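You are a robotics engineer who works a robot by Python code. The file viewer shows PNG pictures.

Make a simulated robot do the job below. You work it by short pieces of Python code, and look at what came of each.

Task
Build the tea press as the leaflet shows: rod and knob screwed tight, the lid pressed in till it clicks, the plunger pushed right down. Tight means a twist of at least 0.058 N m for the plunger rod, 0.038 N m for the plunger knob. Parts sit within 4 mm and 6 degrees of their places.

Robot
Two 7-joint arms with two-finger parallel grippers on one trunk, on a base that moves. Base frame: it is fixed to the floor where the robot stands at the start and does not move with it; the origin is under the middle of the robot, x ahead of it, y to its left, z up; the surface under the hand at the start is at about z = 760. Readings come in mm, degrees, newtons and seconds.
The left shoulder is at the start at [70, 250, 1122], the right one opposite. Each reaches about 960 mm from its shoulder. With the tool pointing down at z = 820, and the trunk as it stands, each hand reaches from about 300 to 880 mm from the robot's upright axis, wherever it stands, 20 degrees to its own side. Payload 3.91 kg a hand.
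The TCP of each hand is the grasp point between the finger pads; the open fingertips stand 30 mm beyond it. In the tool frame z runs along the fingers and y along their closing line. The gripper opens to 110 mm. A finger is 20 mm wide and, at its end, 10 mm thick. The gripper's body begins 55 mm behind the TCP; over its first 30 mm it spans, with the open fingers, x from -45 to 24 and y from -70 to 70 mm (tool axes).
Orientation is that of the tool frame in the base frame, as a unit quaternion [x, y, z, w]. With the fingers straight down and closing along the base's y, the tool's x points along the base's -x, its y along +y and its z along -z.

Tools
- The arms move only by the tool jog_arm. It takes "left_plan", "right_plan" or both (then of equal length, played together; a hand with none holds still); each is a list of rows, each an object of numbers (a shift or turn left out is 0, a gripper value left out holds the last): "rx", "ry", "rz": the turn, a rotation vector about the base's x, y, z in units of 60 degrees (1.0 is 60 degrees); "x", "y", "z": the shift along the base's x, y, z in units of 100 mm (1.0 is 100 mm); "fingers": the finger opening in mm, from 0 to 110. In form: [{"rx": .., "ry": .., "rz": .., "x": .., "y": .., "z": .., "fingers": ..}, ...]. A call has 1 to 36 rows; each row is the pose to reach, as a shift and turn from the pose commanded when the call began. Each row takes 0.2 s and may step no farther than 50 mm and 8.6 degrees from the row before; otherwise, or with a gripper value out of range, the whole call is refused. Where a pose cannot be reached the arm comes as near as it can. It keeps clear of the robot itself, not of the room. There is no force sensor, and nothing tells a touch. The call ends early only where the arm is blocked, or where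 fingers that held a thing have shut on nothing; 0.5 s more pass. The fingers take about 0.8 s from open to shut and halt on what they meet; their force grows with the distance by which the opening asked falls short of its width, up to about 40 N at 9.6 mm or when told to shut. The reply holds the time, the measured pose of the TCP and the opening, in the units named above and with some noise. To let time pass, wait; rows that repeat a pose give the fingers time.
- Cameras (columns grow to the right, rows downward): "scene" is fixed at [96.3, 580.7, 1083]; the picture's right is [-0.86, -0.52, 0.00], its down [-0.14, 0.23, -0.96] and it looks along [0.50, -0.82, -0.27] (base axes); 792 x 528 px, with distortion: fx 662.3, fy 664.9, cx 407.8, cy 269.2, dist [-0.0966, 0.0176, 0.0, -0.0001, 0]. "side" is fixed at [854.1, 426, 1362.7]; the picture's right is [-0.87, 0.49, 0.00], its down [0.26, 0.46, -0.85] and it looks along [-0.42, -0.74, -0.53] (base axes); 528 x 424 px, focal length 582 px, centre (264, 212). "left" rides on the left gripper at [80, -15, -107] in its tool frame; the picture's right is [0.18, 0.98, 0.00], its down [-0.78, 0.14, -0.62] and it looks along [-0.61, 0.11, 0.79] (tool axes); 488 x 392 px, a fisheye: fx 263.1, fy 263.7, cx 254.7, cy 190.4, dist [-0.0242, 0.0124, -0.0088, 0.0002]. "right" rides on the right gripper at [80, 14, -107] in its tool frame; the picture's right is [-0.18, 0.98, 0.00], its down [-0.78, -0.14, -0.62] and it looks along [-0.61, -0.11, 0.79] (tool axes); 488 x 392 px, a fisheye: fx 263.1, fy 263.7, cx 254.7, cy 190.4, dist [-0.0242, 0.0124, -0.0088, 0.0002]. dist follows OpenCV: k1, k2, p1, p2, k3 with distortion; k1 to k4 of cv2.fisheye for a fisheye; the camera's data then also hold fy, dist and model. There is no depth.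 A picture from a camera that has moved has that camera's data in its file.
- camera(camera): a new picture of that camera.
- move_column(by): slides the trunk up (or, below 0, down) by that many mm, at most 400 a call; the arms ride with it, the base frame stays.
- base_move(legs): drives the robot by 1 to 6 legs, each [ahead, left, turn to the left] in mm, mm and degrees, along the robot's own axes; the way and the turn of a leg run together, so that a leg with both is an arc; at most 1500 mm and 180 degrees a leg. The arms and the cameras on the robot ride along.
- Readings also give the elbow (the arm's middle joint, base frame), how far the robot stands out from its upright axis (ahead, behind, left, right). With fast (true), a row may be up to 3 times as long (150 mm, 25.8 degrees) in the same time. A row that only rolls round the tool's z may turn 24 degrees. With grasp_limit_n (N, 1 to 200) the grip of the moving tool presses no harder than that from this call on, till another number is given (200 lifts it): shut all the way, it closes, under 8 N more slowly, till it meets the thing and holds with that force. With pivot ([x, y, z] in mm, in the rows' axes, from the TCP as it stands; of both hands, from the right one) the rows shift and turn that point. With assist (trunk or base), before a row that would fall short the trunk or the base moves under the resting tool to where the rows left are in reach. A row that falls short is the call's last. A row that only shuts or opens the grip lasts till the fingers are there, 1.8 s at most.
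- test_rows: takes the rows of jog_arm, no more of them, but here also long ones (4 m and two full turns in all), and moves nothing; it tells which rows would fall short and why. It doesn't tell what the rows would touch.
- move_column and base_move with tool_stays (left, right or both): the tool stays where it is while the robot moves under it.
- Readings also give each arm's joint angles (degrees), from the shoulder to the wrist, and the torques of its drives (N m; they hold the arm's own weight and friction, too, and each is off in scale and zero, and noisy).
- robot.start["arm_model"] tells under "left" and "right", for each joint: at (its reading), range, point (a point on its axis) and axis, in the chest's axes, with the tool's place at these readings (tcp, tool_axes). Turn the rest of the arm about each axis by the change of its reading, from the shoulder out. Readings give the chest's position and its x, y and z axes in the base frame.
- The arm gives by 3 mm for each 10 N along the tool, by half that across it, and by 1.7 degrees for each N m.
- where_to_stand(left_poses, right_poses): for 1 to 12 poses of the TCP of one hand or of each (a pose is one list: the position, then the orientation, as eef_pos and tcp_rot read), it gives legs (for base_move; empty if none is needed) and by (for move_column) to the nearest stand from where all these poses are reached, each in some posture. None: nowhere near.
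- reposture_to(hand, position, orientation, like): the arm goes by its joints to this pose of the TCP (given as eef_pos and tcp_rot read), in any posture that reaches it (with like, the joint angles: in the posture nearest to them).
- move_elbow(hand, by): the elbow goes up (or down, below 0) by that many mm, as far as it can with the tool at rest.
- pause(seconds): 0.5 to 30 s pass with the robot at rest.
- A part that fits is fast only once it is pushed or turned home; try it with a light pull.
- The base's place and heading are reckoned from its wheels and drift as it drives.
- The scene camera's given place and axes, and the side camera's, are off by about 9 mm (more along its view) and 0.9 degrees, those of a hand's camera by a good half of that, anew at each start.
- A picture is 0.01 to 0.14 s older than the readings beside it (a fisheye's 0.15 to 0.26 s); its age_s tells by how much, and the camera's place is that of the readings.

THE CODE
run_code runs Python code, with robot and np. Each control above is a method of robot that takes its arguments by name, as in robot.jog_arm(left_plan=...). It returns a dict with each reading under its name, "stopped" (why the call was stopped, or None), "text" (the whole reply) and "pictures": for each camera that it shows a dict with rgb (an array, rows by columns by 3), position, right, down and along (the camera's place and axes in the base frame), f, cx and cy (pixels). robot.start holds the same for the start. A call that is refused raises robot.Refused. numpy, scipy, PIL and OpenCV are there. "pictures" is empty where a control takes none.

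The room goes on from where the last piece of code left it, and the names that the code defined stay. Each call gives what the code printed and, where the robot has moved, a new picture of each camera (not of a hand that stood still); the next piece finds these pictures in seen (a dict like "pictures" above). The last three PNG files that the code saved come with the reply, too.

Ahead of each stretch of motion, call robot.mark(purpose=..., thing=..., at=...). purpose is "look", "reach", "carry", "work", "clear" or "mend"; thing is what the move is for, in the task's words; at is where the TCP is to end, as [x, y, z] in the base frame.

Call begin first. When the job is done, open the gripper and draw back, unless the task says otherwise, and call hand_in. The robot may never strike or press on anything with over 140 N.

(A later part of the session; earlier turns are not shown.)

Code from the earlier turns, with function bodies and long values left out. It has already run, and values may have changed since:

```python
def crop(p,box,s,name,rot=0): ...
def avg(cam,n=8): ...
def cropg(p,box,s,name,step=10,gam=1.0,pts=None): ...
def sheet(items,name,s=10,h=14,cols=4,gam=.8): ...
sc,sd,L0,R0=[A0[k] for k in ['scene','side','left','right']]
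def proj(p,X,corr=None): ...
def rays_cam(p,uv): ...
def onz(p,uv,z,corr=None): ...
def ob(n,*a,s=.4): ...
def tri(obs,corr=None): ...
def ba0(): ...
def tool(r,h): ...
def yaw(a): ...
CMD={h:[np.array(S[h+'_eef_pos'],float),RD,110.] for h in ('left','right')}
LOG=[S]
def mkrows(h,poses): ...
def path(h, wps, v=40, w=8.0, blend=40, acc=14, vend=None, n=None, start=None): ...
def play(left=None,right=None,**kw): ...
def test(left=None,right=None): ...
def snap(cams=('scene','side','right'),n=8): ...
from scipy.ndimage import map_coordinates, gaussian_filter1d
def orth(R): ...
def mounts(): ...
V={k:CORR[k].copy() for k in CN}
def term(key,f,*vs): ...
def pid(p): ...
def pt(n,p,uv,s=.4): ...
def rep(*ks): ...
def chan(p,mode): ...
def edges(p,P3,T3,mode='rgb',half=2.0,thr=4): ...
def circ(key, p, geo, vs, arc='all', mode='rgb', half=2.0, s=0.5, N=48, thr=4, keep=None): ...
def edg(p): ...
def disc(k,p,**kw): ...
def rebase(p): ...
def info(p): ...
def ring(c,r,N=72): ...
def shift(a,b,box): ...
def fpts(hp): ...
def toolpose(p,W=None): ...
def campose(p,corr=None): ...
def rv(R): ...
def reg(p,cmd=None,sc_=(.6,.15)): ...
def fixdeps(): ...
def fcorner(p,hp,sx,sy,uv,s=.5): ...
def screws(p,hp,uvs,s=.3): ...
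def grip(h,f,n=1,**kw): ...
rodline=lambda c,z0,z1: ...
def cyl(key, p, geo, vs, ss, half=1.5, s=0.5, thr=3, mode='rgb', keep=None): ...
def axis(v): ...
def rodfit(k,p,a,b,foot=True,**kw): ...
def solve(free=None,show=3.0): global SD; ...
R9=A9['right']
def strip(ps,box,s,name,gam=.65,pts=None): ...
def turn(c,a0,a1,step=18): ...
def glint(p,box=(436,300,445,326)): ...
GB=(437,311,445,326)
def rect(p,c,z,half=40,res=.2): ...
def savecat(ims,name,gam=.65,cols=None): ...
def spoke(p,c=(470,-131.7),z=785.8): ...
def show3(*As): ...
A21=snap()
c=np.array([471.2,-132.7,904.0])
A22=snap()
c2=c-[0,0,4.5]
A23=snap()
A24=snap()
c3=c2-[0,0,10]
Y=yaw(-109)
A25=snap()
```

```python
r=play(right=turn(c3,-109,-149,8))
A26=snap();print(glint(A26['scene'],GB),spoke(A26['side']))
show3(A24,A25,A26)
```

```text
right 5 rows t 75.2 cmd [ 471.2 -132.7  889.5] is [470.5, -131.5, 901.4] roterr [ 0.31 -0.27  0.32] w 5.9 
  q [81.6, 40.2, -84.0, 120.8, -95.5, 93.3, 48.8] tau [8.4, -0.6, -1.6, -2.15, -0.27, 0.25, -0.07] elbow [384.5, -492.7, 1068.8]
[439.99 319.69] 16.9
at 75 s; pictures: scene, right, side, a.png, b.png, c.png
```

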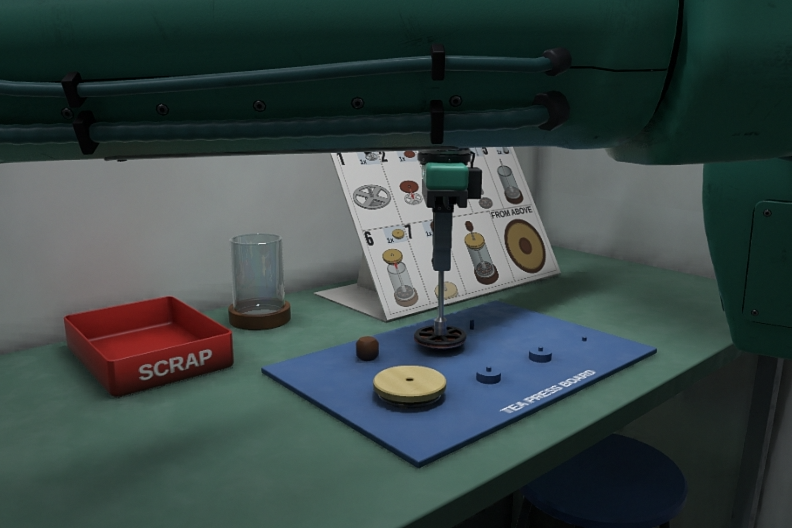

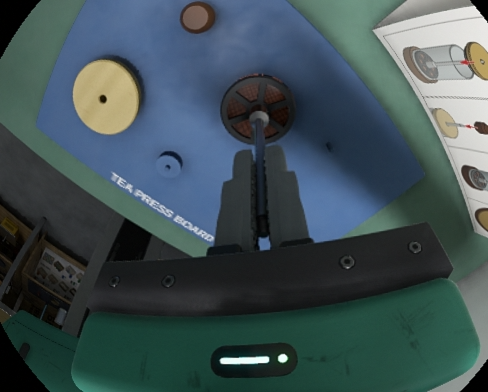

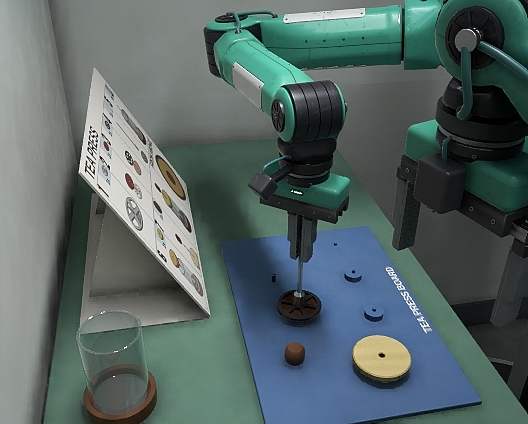

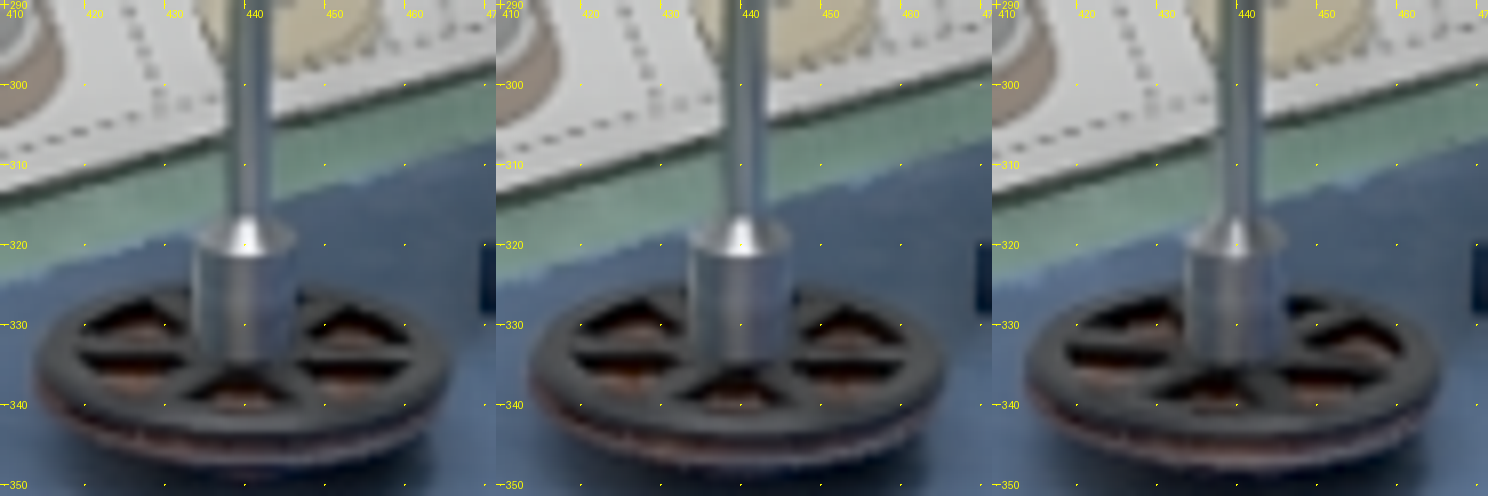

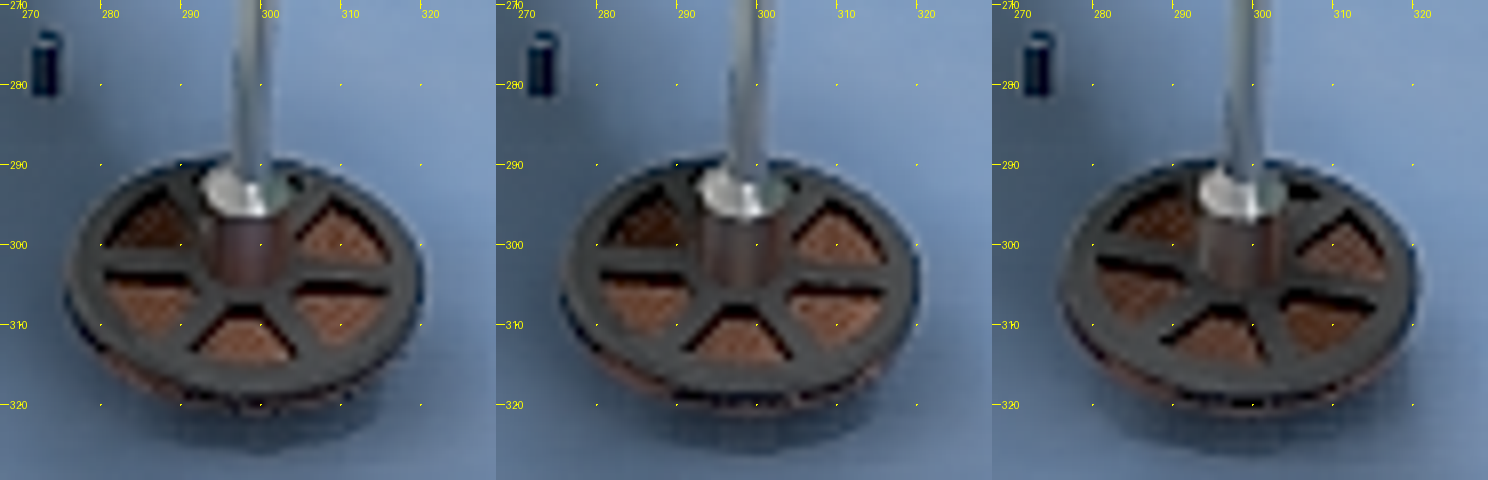

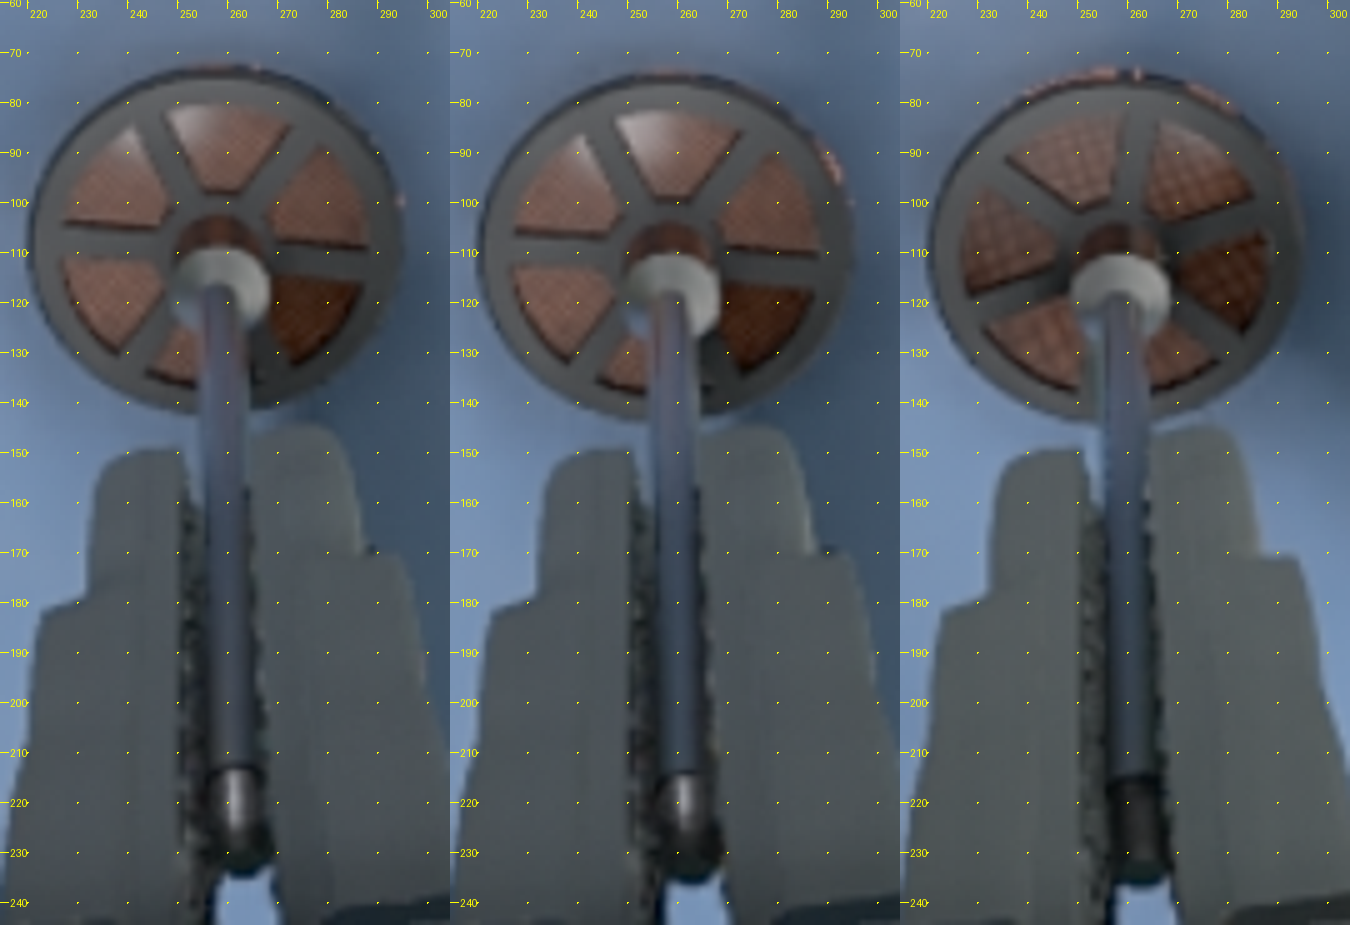

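```python
def taus(n=8,h='right'):
    rs=[robot.pause(seconds=.5) for i in range(n)]; T=np.array([r[h+'_joint torques'] for r in rs])
    print('j7',T[:,6],'mean',T.mean(0),'sd',T.std(0,ddof=1),'q7',np.mean([r[h+'_joint angles'][6] for r in rs]).round(2),'pos',np.mean([r[h+'_eef_pos'] for r in rs],0)); return T
T1=taus(6)
print('left j7 at rest sd',np.std([r['left_joint torques'][6] for r in LOG]))
print([(r['time'],r['right_joint torques'][6]) for r in LOG])
```

```text
j7 [ 0.03 -0.1  -0.07 -0.06 -0.03 -0.1 ] mean [ 8.81  0.38 -1.64 -1.68 -0.15  0.18 -0.06] sd [0.22 0.44 0.2  0.31 0.05 0.02 0.05] q7 49.07 pos [ 470.55 -131.5   901.32]
left j7 at rest sd 0.044727519092694235
[(0.0, -0.12), (3.9, -0.07), (5.5, -0.07), (7.2, -0.11), (10.2, -0.1), (11.5, -0.12), (12.1, -0.09), (14.4, -0.24), (16.3, 0.05), (19.3, -0.02), (20.8, -0.15), (21.4, -0.13), (26.1, -0.13), (27.4, -0.1), (29.7, -0.13), (30.7, -0.09), (32.7, -0.08), (35.4, -0.04), (40.4, -0.08), (44.2, -0.02), (49.1, -0.1), (51.3, -0.08), (53.9, -0.02), (58.5, -0.06), (60.3, -0.02), (61.9, -0.04), (64.2, -0.09), (68.8, -0.08), (71.2, 0.05), (71.9, -0.05), (72.6, -0.08), (73.8, -0.16), (75.2, -0.07)]
at 78 s; pictures: scene, side
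```

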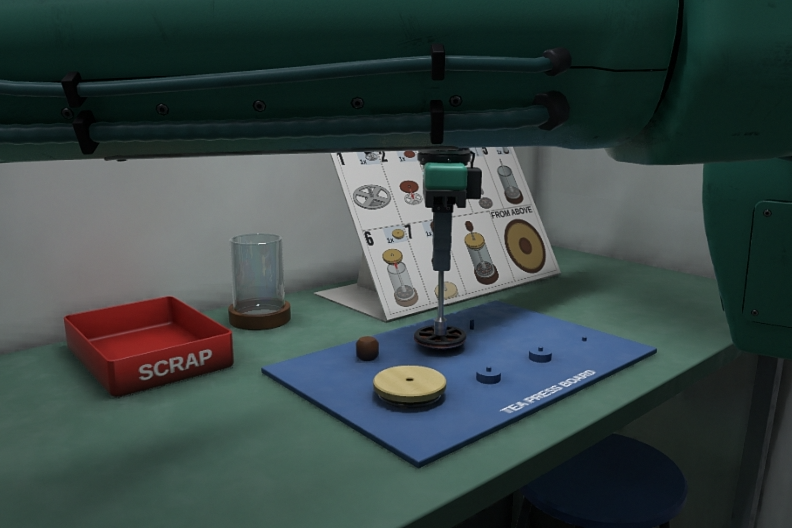

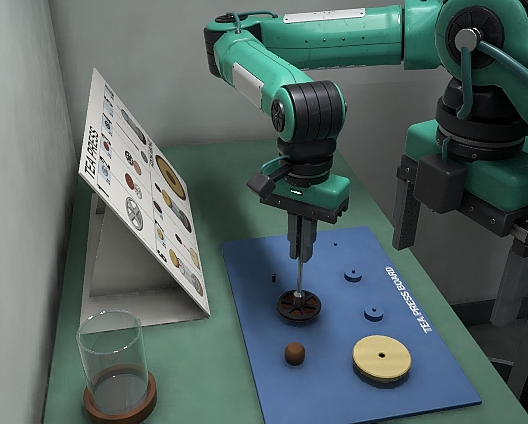

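```python
def rodtop_z(p):
    # tool z of the shoulder under the rod's threaded tip, and of its tip, from the hand picture
    a=p['f32'][200:252,260:265].mean(1); g=np.linalg.norm(gaussian_filter1d(a,.7,axis=0,order=1),axis=1)
    return g.round(0).astype(int).tolist()
B26=snap()
r=play(right=[(c3,yaw(-149),0)]*3,grasp_limit_n=14)
A27=snap();print(glint(A27['scene'],GB),spoke(A27['side']))
print(shift(A26['scene'],B26['scene'],(425,160,475,215)),shift(B26['scene'],A27['scene'],(425,160,475,215)))
strip([A26['right'],B26['right'],A27['right']],(245,200,280,255),13,'a.png')
```

```text
right 3 rows t 78.9 cmd [ 471.2 -132.7  889.5] is [470.5, -131.3, 901.3] roterr [ 0.06 -0.22 -0.04] w 6.5 
  q [81.6, 40.1, -84.0, 120.8, -95.6, 93.4, 49.1] tau [8.53, 0.07, -1.52, -2.36, -0.02, 0.0, -0.18] elbow [384.5, -492.7, 1068.8]
[439.89 319.7 ] 16.7
[-0.54  0.04] [-0.06  0.08]
at 79 s; pictures: scene, side, a.png
```

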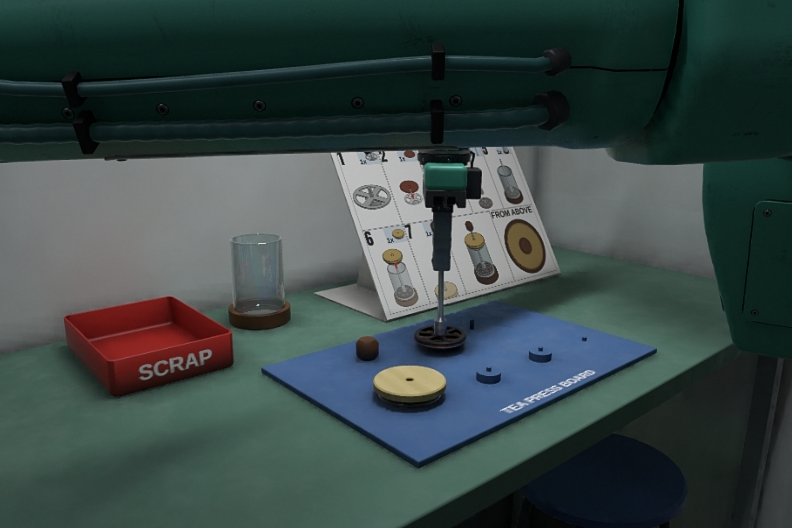

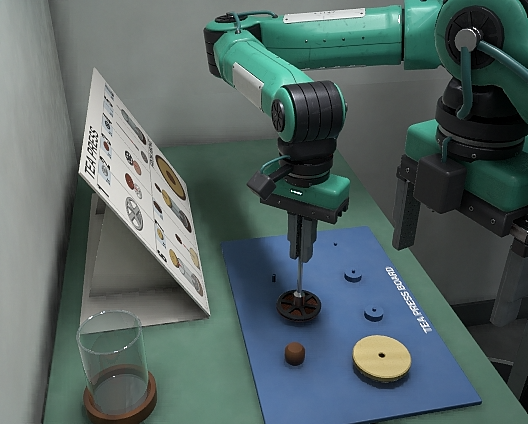

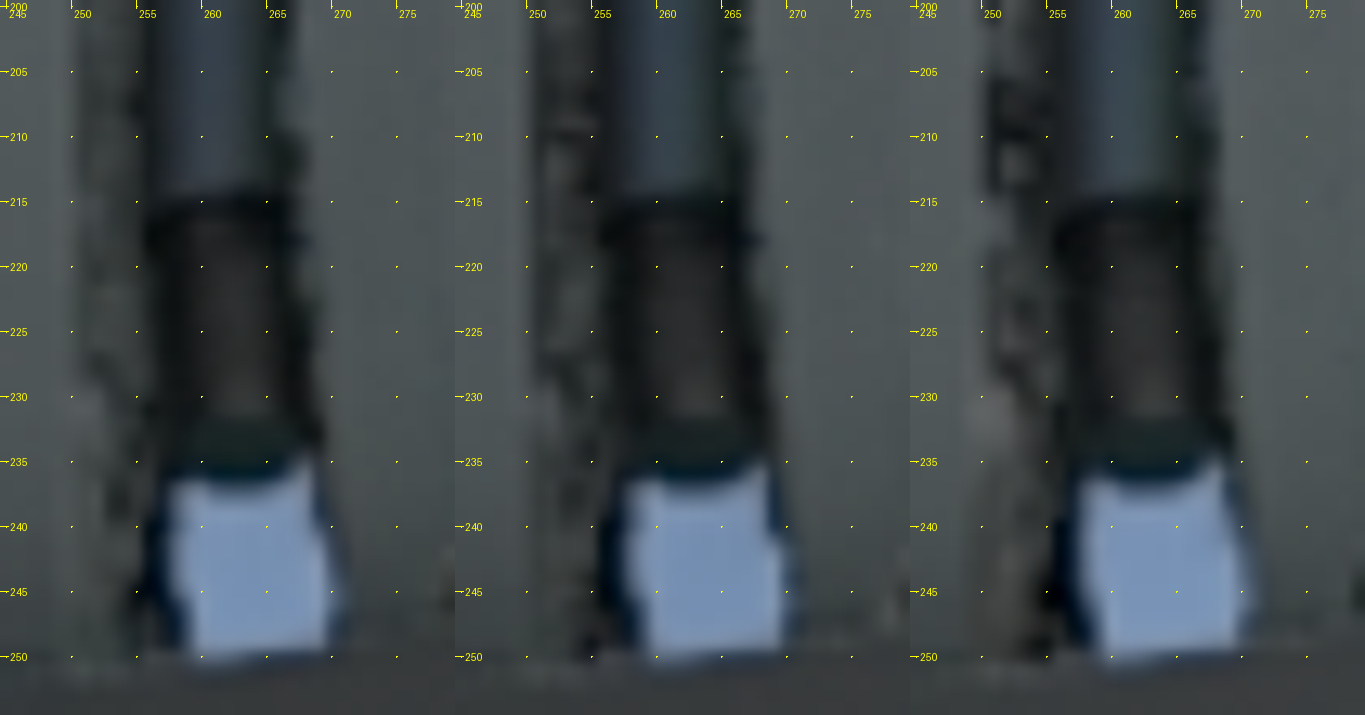

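```python
r=play(right=turn(c3,-149,-194,7.5))
A28=snap();print(glint(A28['scene'],GB),spoke(A28['side']))
show3(A26,A27,A28)
strip([A24['right'],A27['right'],A28['right']],(245,200,280,255),13,'a.png')
```

```text
right 6 rows t 80.6 cmd [ 471.2 -132.7  889.5] is [471.3, -130.4, 892.7] roterr [ 0.11 -0.01  0.22] w 6.6 
  q [80.0, 40.1, -83.4, 121.0, -96.8, 93.8, 93.9] tau [16.67, 0.24, 5.93, -0.91, 0.12, 0.01, -0.16] elbow [383.1, -493.4, 1059.4]
[440.03 319.7 ] 12.6
at 81 s; pictures: scene, right, side, b.png, c.png, a.png
```

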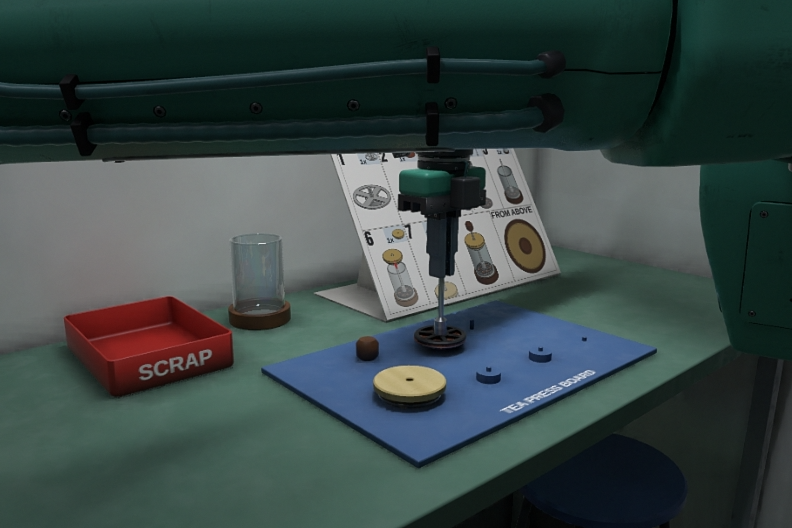

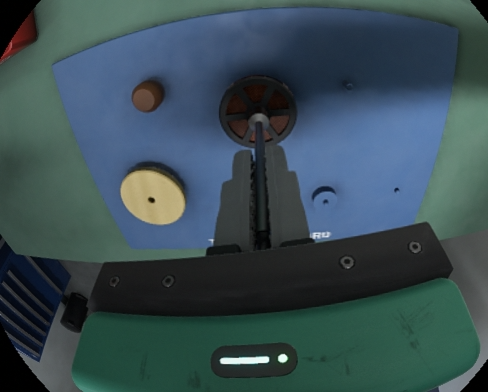

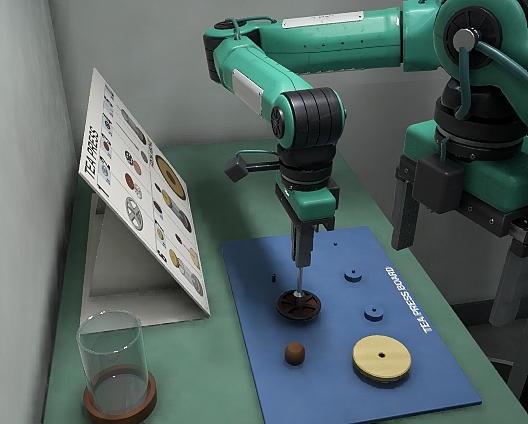

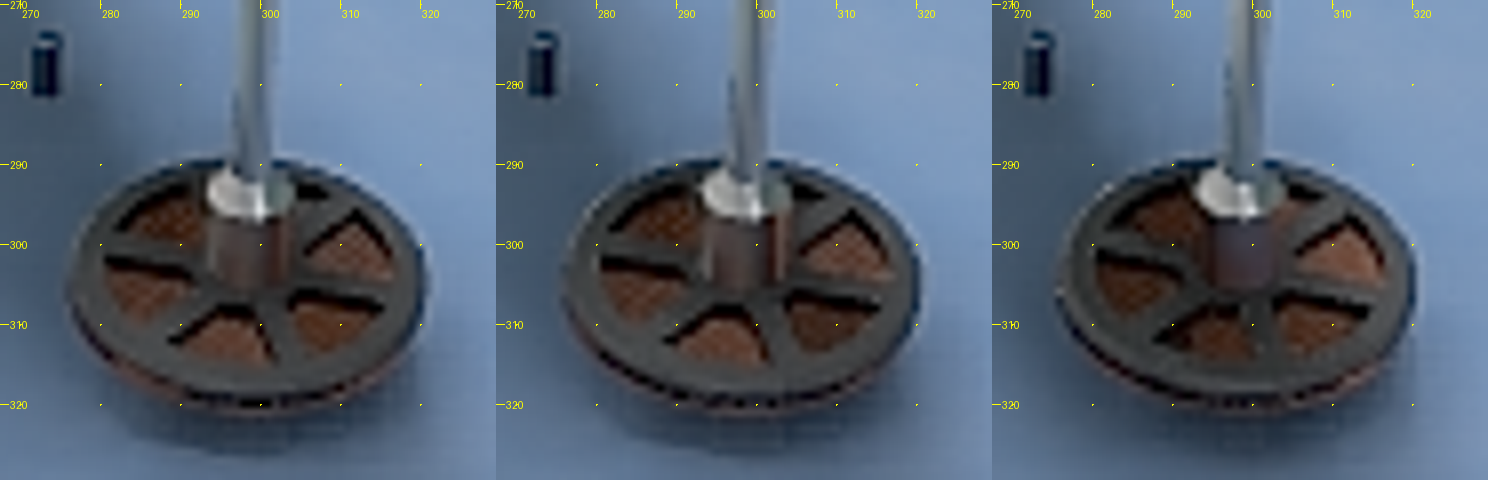

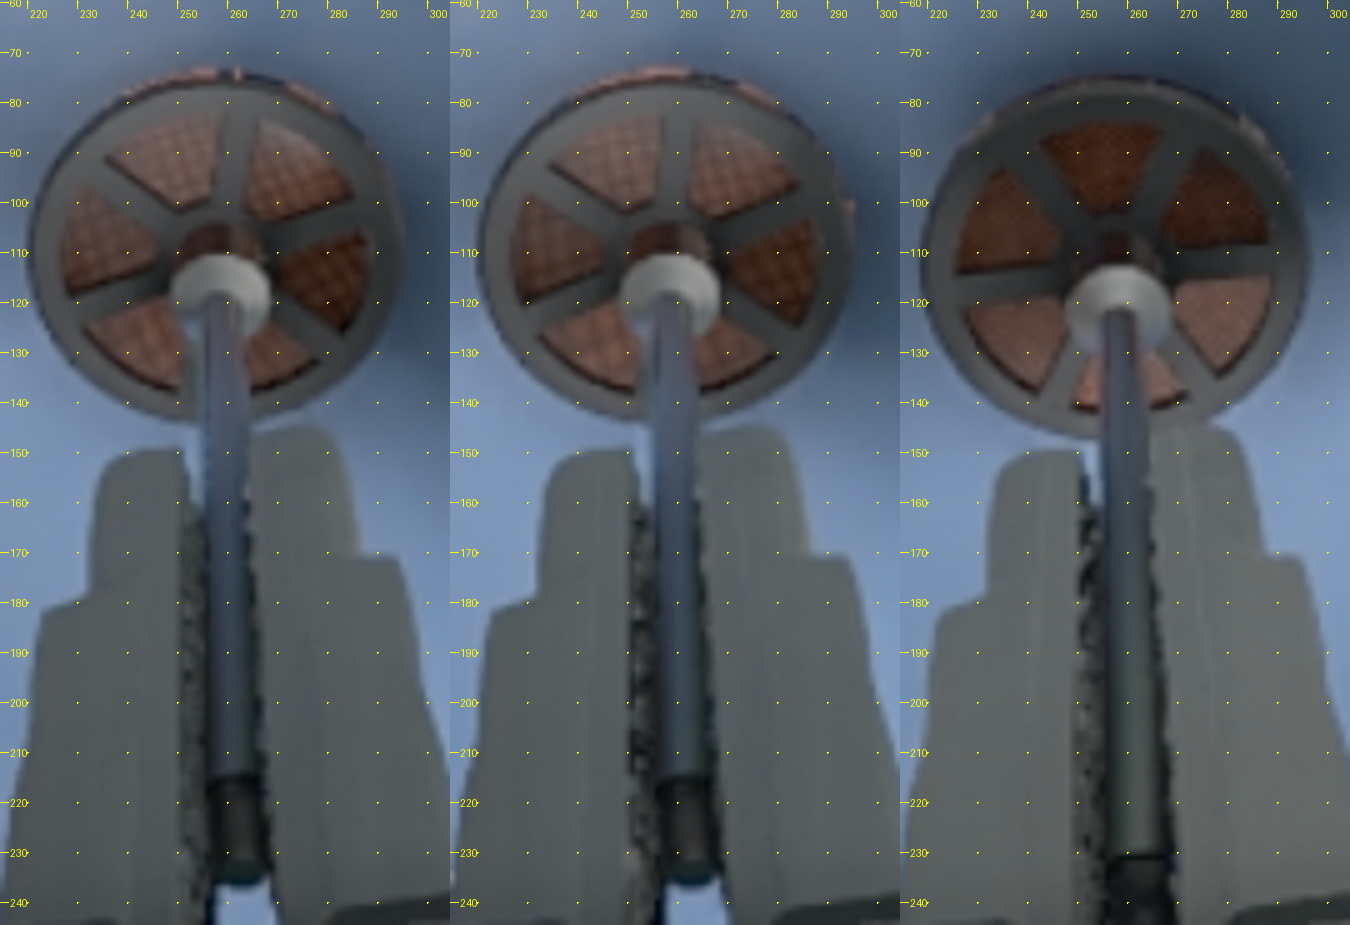

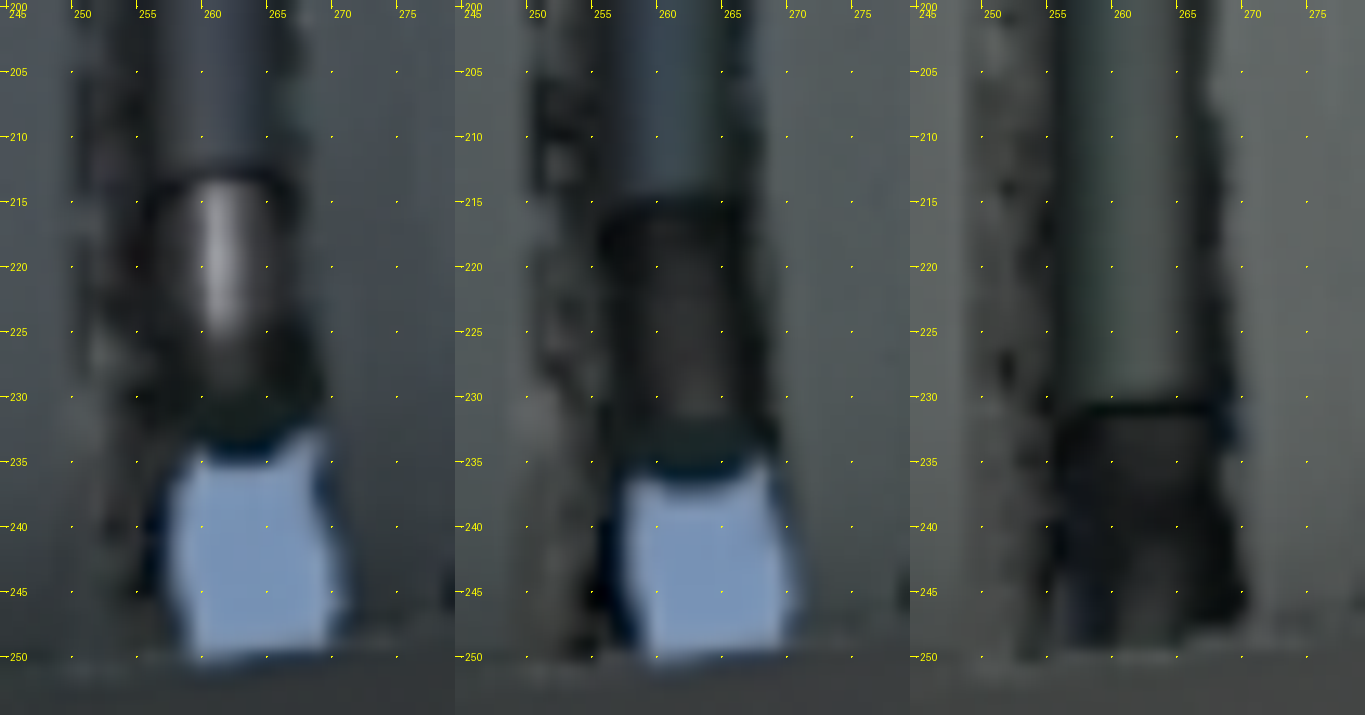

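```python
Y=yaw(-194); c4=c3-[0,0,8]
r=play(right=[(c3-[0,0,d],Y,0) for d in (.5,3,6,8)]+turn(c4,-194,-234,7),grasp_limit_n=200)
A29=snap();print(glint(A29['scene'],GB),spoke(A29['side']))
r=play(right=turn(c4,-234,-266,6.5))
A30=snap();print(glint(A30['scene'],GB),spoke(A30['side']))
show3(A28,A29,A30)
strip([A28['right'],A29['right'],A30['right']],(245,200,280,255),13,'a.png')
```

```text
right 10 rows t 83.1 cmd [ 471.2 -132.7  881.5] is [470.1, -131.8, 887.2] roterr [-0.   -0.26  0.1 ] w 6.1 
  q [78.4, 40.0, -82.2, 120.9, -97.9, 94.7, 133.9] tau [12.86, 0.31, 1.45, -1.16, 0.46, 0.39, 0.06] elbow [384.7, -490.8, 1052.1]
[440.19 319.84] 11.7
right 5 rows t 84.4 cmd [ 471.2 -132.7  881.5] is [469.2, -132.8, 888.8] roterr [-0.15 -0.33  0.13] w 6.0 
  q [77.5, 39.9, -81.2, 121.0, -98.4, 95.4, 165.8] tau [14.75, 0.39, 2.67, -1.23, 0.48, 0.0, -0.04] elbow [381.9, -492.7, 1047.7]
[440.11 319.63] 3.2
at 84 s; pictures: scene, right, side, b.png, c.png, a.png
```

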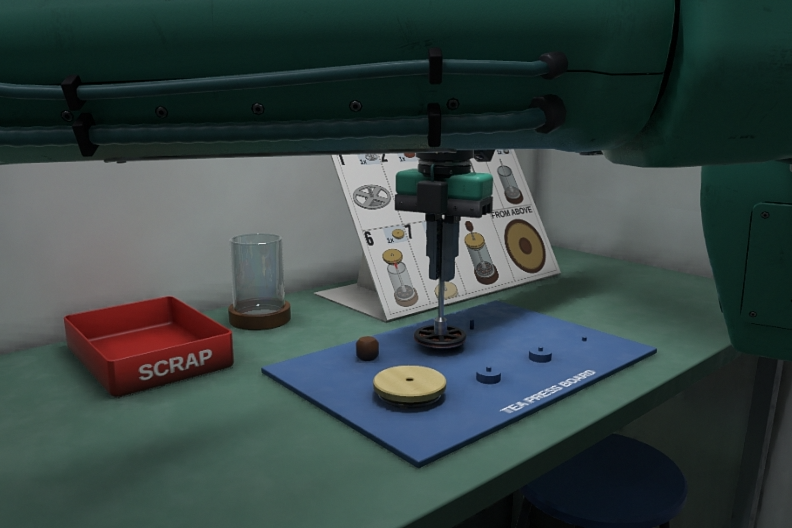

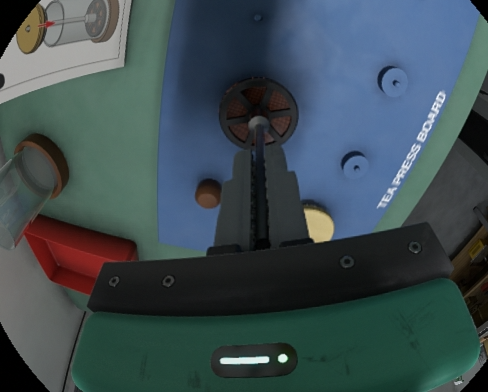

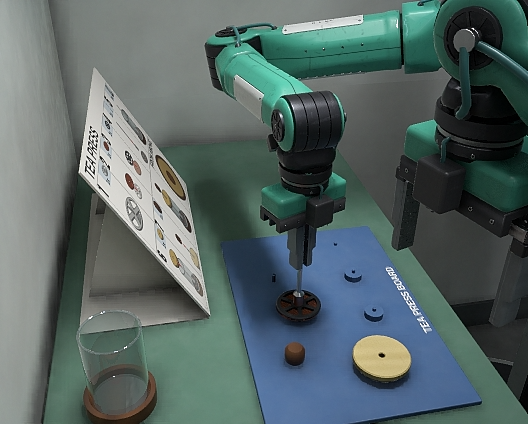

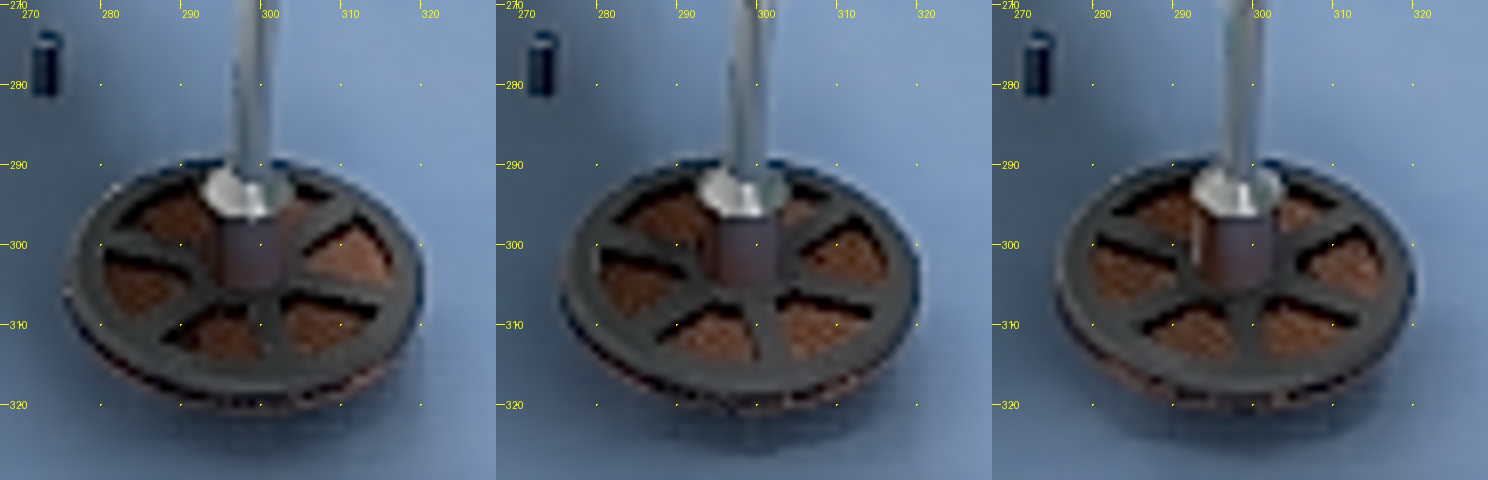

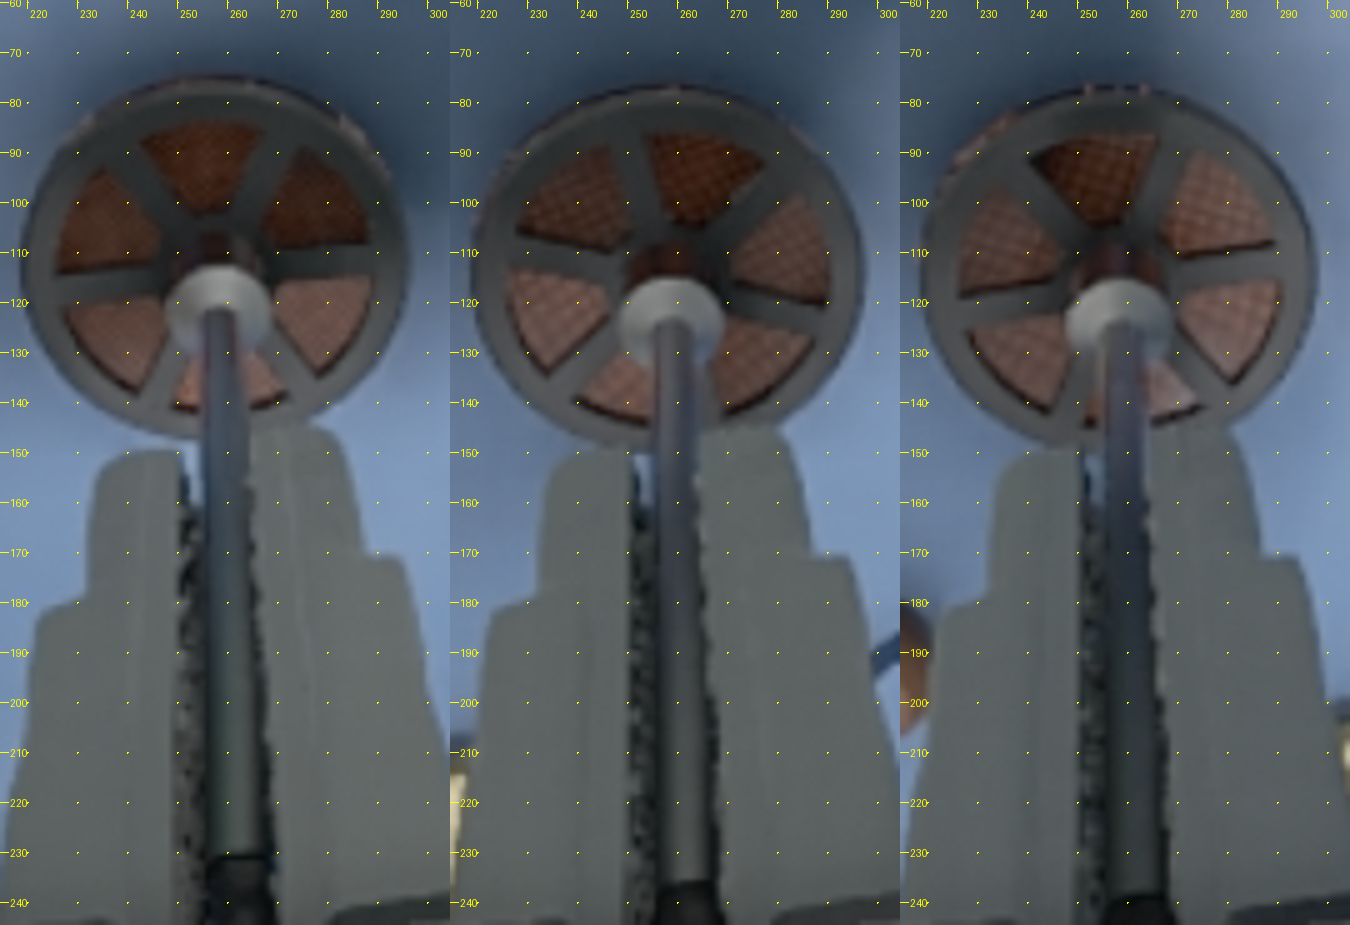

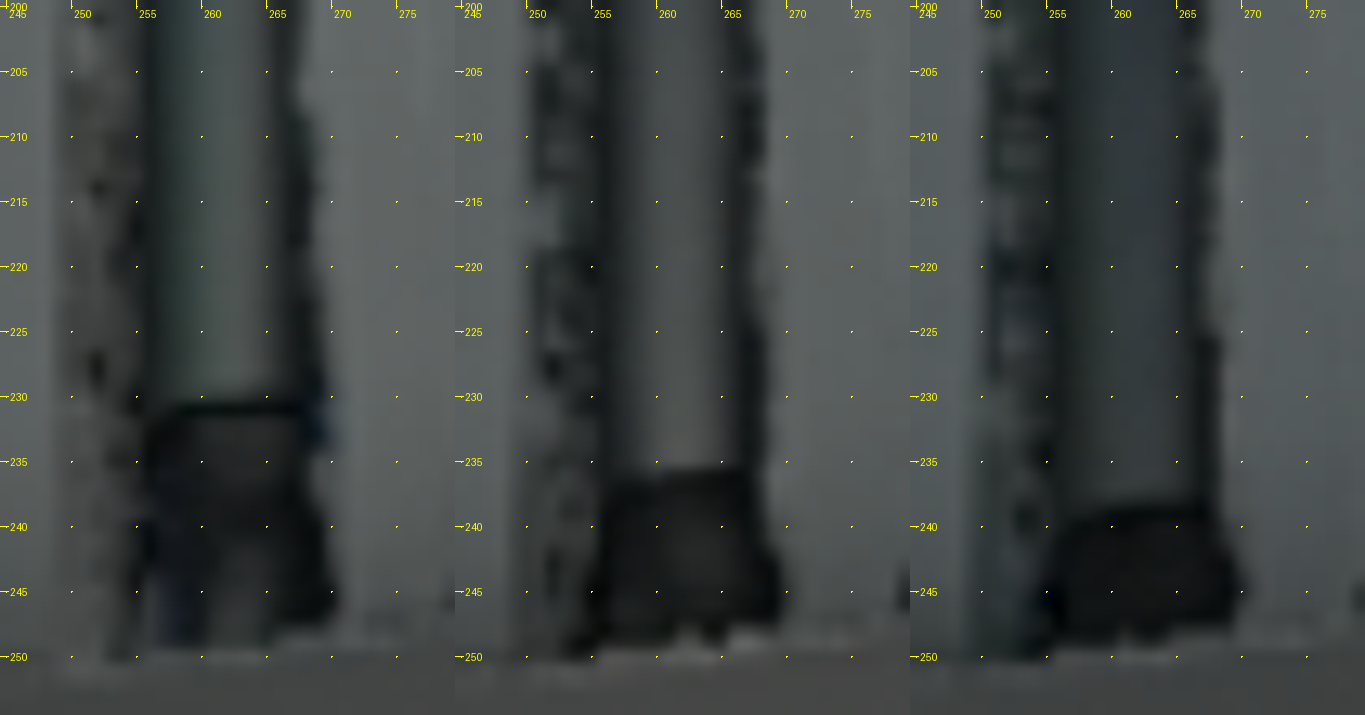

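```python
B30=snap(n=20);R30=B30['right'];reg(R30,(CMD['right'][0]+[0,0,7.5],CMD['right'][1]),(1.5,.3))
print(tri([(sc,(255.3,238.2)),(sd,(108.5,331.5))]),tri([(sc,(258.8,306.3)),(sd,(119.3,390.5))]))
V['G']=np.array([756,-103.5,882,36.3,34]);V['GB']=np.array([781.5,44.5,761.5])
def gpts(p,k='G'): return [proj(p,ring(V[k][:3],V['G'][3])),proj(p,ring(V[k][:3],V['G'][4])),proj(p,ring([*V[k][:2],V['GB'][0]],V['GB'][1])),proj(p,ring([*V[k][:2],V['GB'][2]],V['GB'][1]))]
for hf in (2.5,1.2):
    for p in (B30['scene'],B30['side'],R9):
        circ('GBb',p,lambda V:(np.r_[V['G'][:2],V['GB'][2]],V['GB'][1]),['G','GB'],'near',half=hf)
        circ('GBt',p,lambda V:(np.r_[V['G'][:2],V['GB'][0]],V['GB'][1]),['G','GB'],'all' if p is not B30['scene'] else 'near',half=hf)
    solve(['G','GB'])
rep('G','GB')
cropg(B30['side'],(65,300,165,424),10,'a.png',gam=.9,pts=gpts(sd))
cropg(B30['scene'],(220,225,300,335),11,'b.png',gam=.8,pts=gpts(sc))
cropg(R9,(60,190,160,300),10,'c.png',gam=.8,pts=gpts(R9))
```

```text
[ 755.76 -103.19  881.92] [ 755.7  -103.22  780.71]
cost 54.5 n 158 its 3
  big c GBt near scene31 2.0335144776593546
cost 27.1 n 154 its 2
G [ 755.05 -103.52  882.     36.3    34.  ] +- [  0.11   0.12 100.   100.   100.  ]
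GB [780.82  44.78 760.82] +- [0.12 0.08 0.17]
at 84 s; pictures: a.png, b.png, c.png
```

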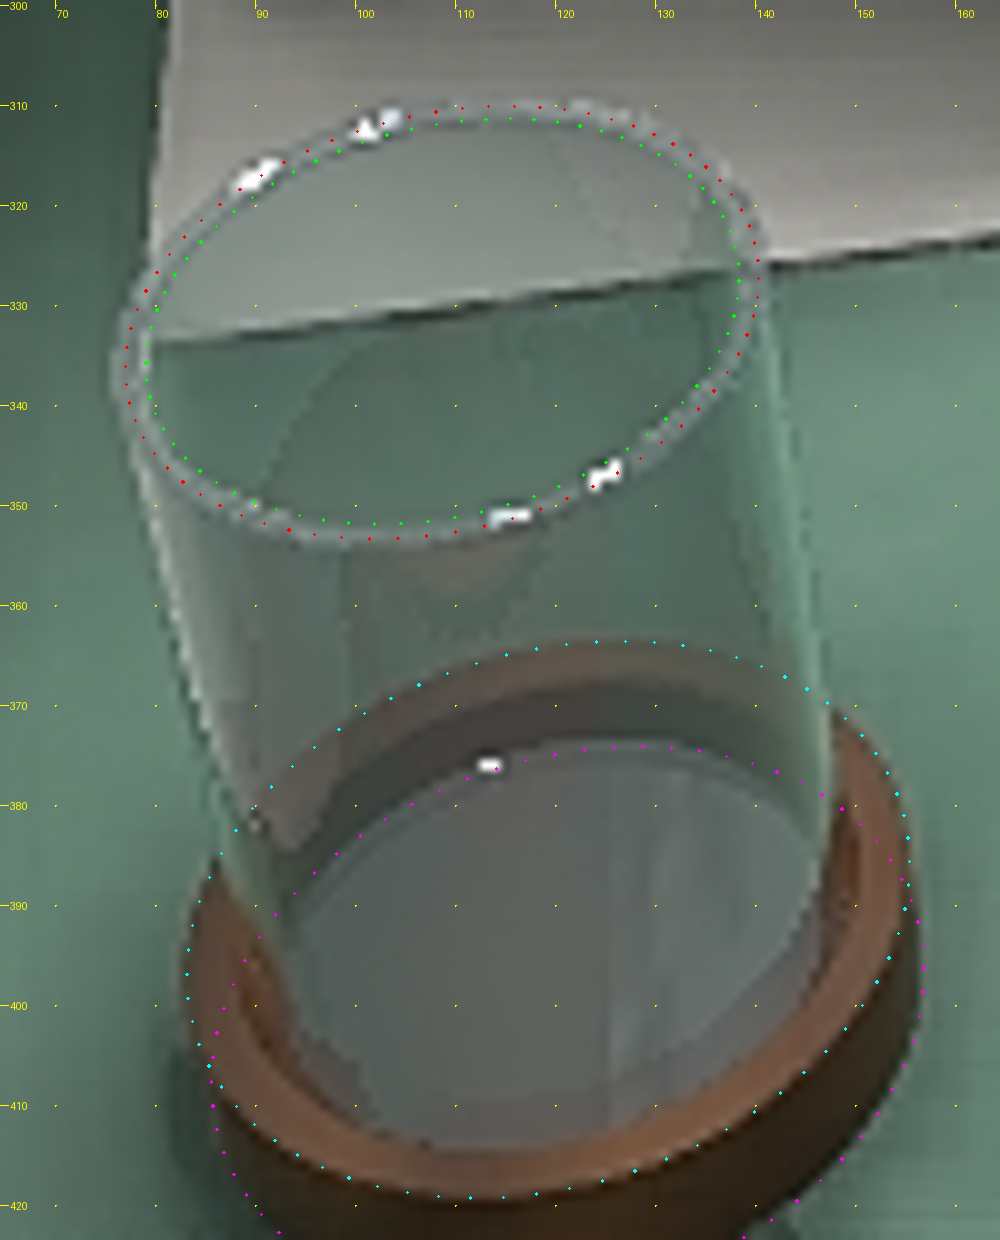

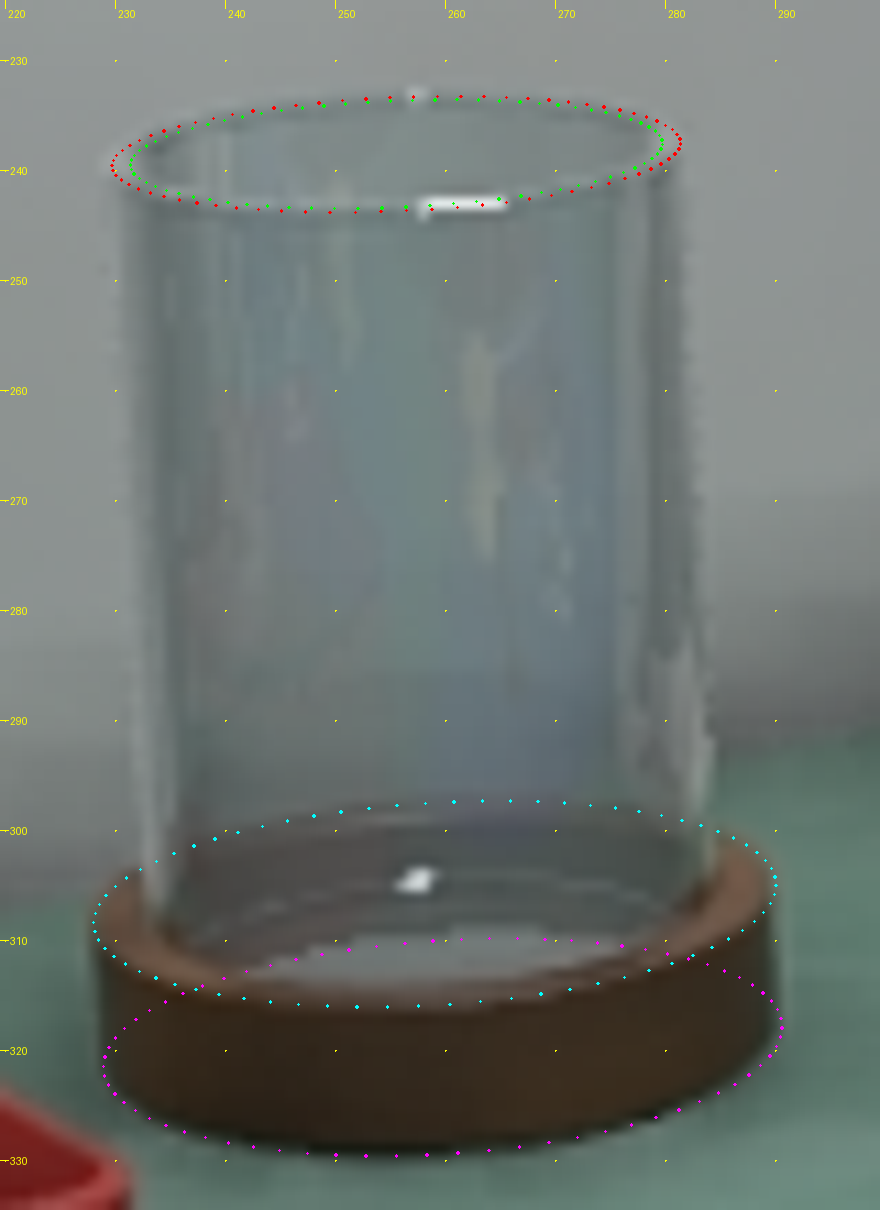

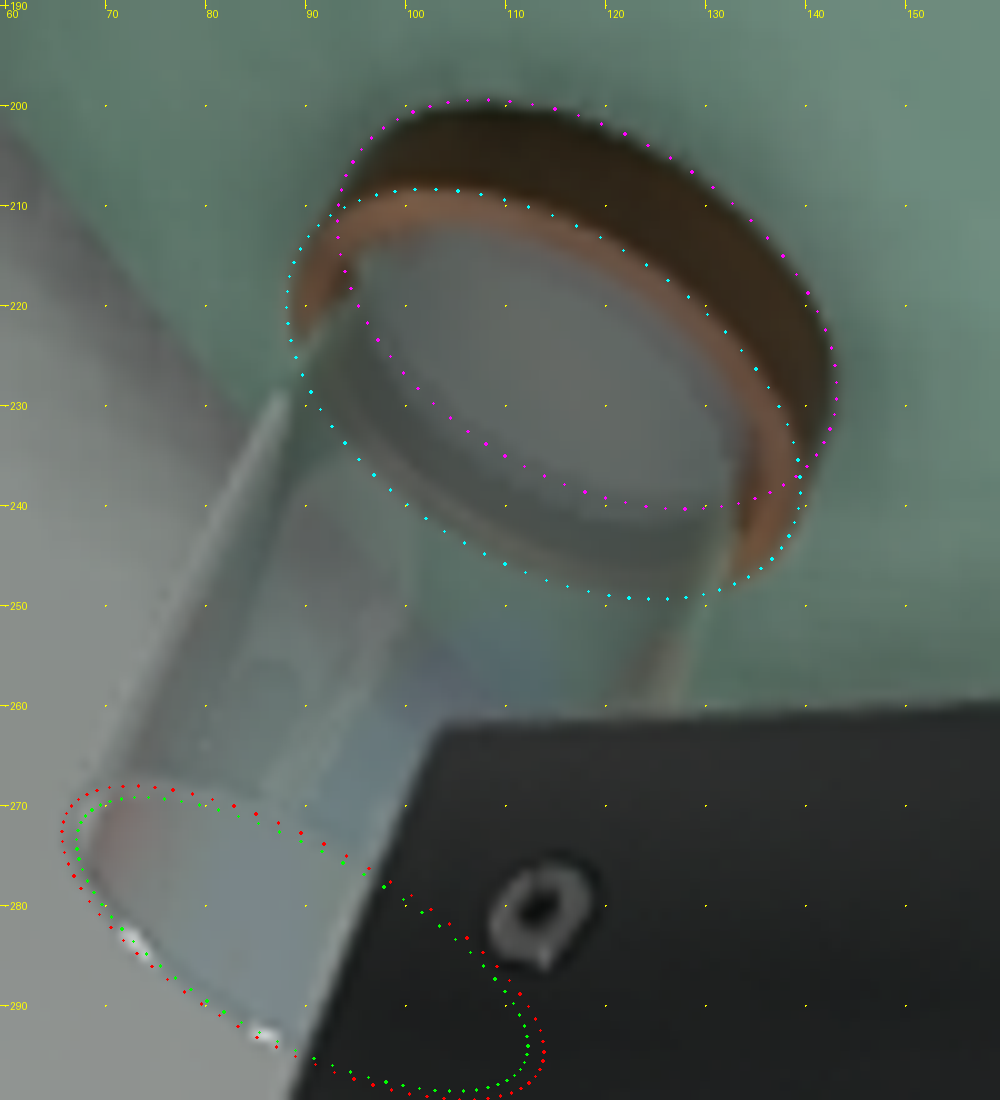

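```python
Gc=np.array([755.9,-104.3])
robot.mark(purpose='carry',thing='plunger',at=[*Gc,930])
c0=CMD['right'][0]
pp=path('right',[((c0[0],c0[1],915),None,None,14),((c0[0]+10,c0[1]+5,1000),yaw(-205),None,30),((640,-110,1040),yaw(-140),None,35),((*Gc,1040),yaw(-97),None,30),((*Gc,1014),yaw(-95),None,12)],blend=40,w=8.4,acc=10)
print(len(pp)); r_=test(right=pp)
if r_['every row is in reach']:
    r=play(right=pp)
    A31=snap();R31=A31['right'];reg(R31,sc_=(1.5,.2))
    t,R=toolpose(R31);V['P31']=np.r_[t+R[:,2]*103.3,33.3,4.5]
    cropg(R31,(170,20,350,200),6,'a.png',gam=.7,pts=gpts(R31)+[proj(R31,ring(V['P31'][:3],33.3))])
    cropg(A31['side'],(55,250,165,380),9,'b.png',gam=.8,pts=gpts(sd)+[proj(sd,ring(V['P31'][:3],33.3))])
    cropg(A31['scene'],(210,170,300,260),12,'c.png',gam=.8,pts=gpts(sc)+[proj(sc,ring(V['P31'][:3],33.3))])
```

```text
25
every row is in reach
at 84 s; pictures: scene, side
```

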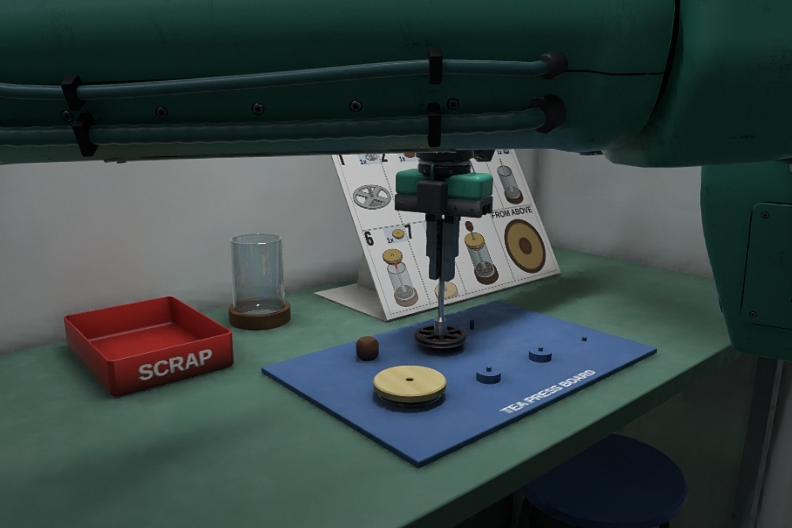

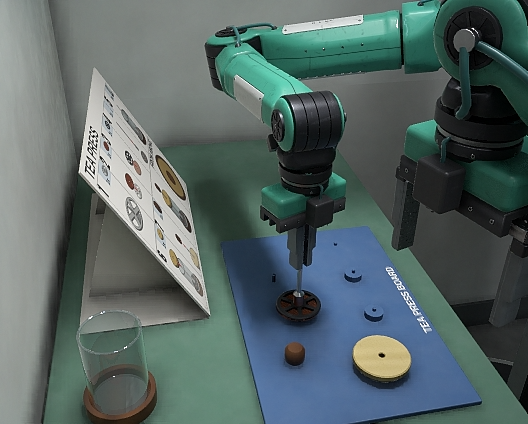

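```python
r=play(right=path('right',[((c0[0],c0[1],920),None,None,12)],acc=8))
A31=snap()
cropg(A31['scene'],(400,280,485,365),12,'a.png',gam=.65)
```

```text
right 5 rows t 85.7 cmd [ 471.2 -132.7  920. ] is [471.8, -132.0, 917.9] roterr [-0.08  0.08  0.05] w 6.0 
  q [80.1, 39.6, -78.9, 121.2, -94.4, 98.0, 166.4] tau [21.1, -0.57, 8.39, -0.17, 0.05, 0.11, -0.07] elbow [386.6, -490.7, 1059.4]
at 86 s; pictures: scene, right, side, a.png
```

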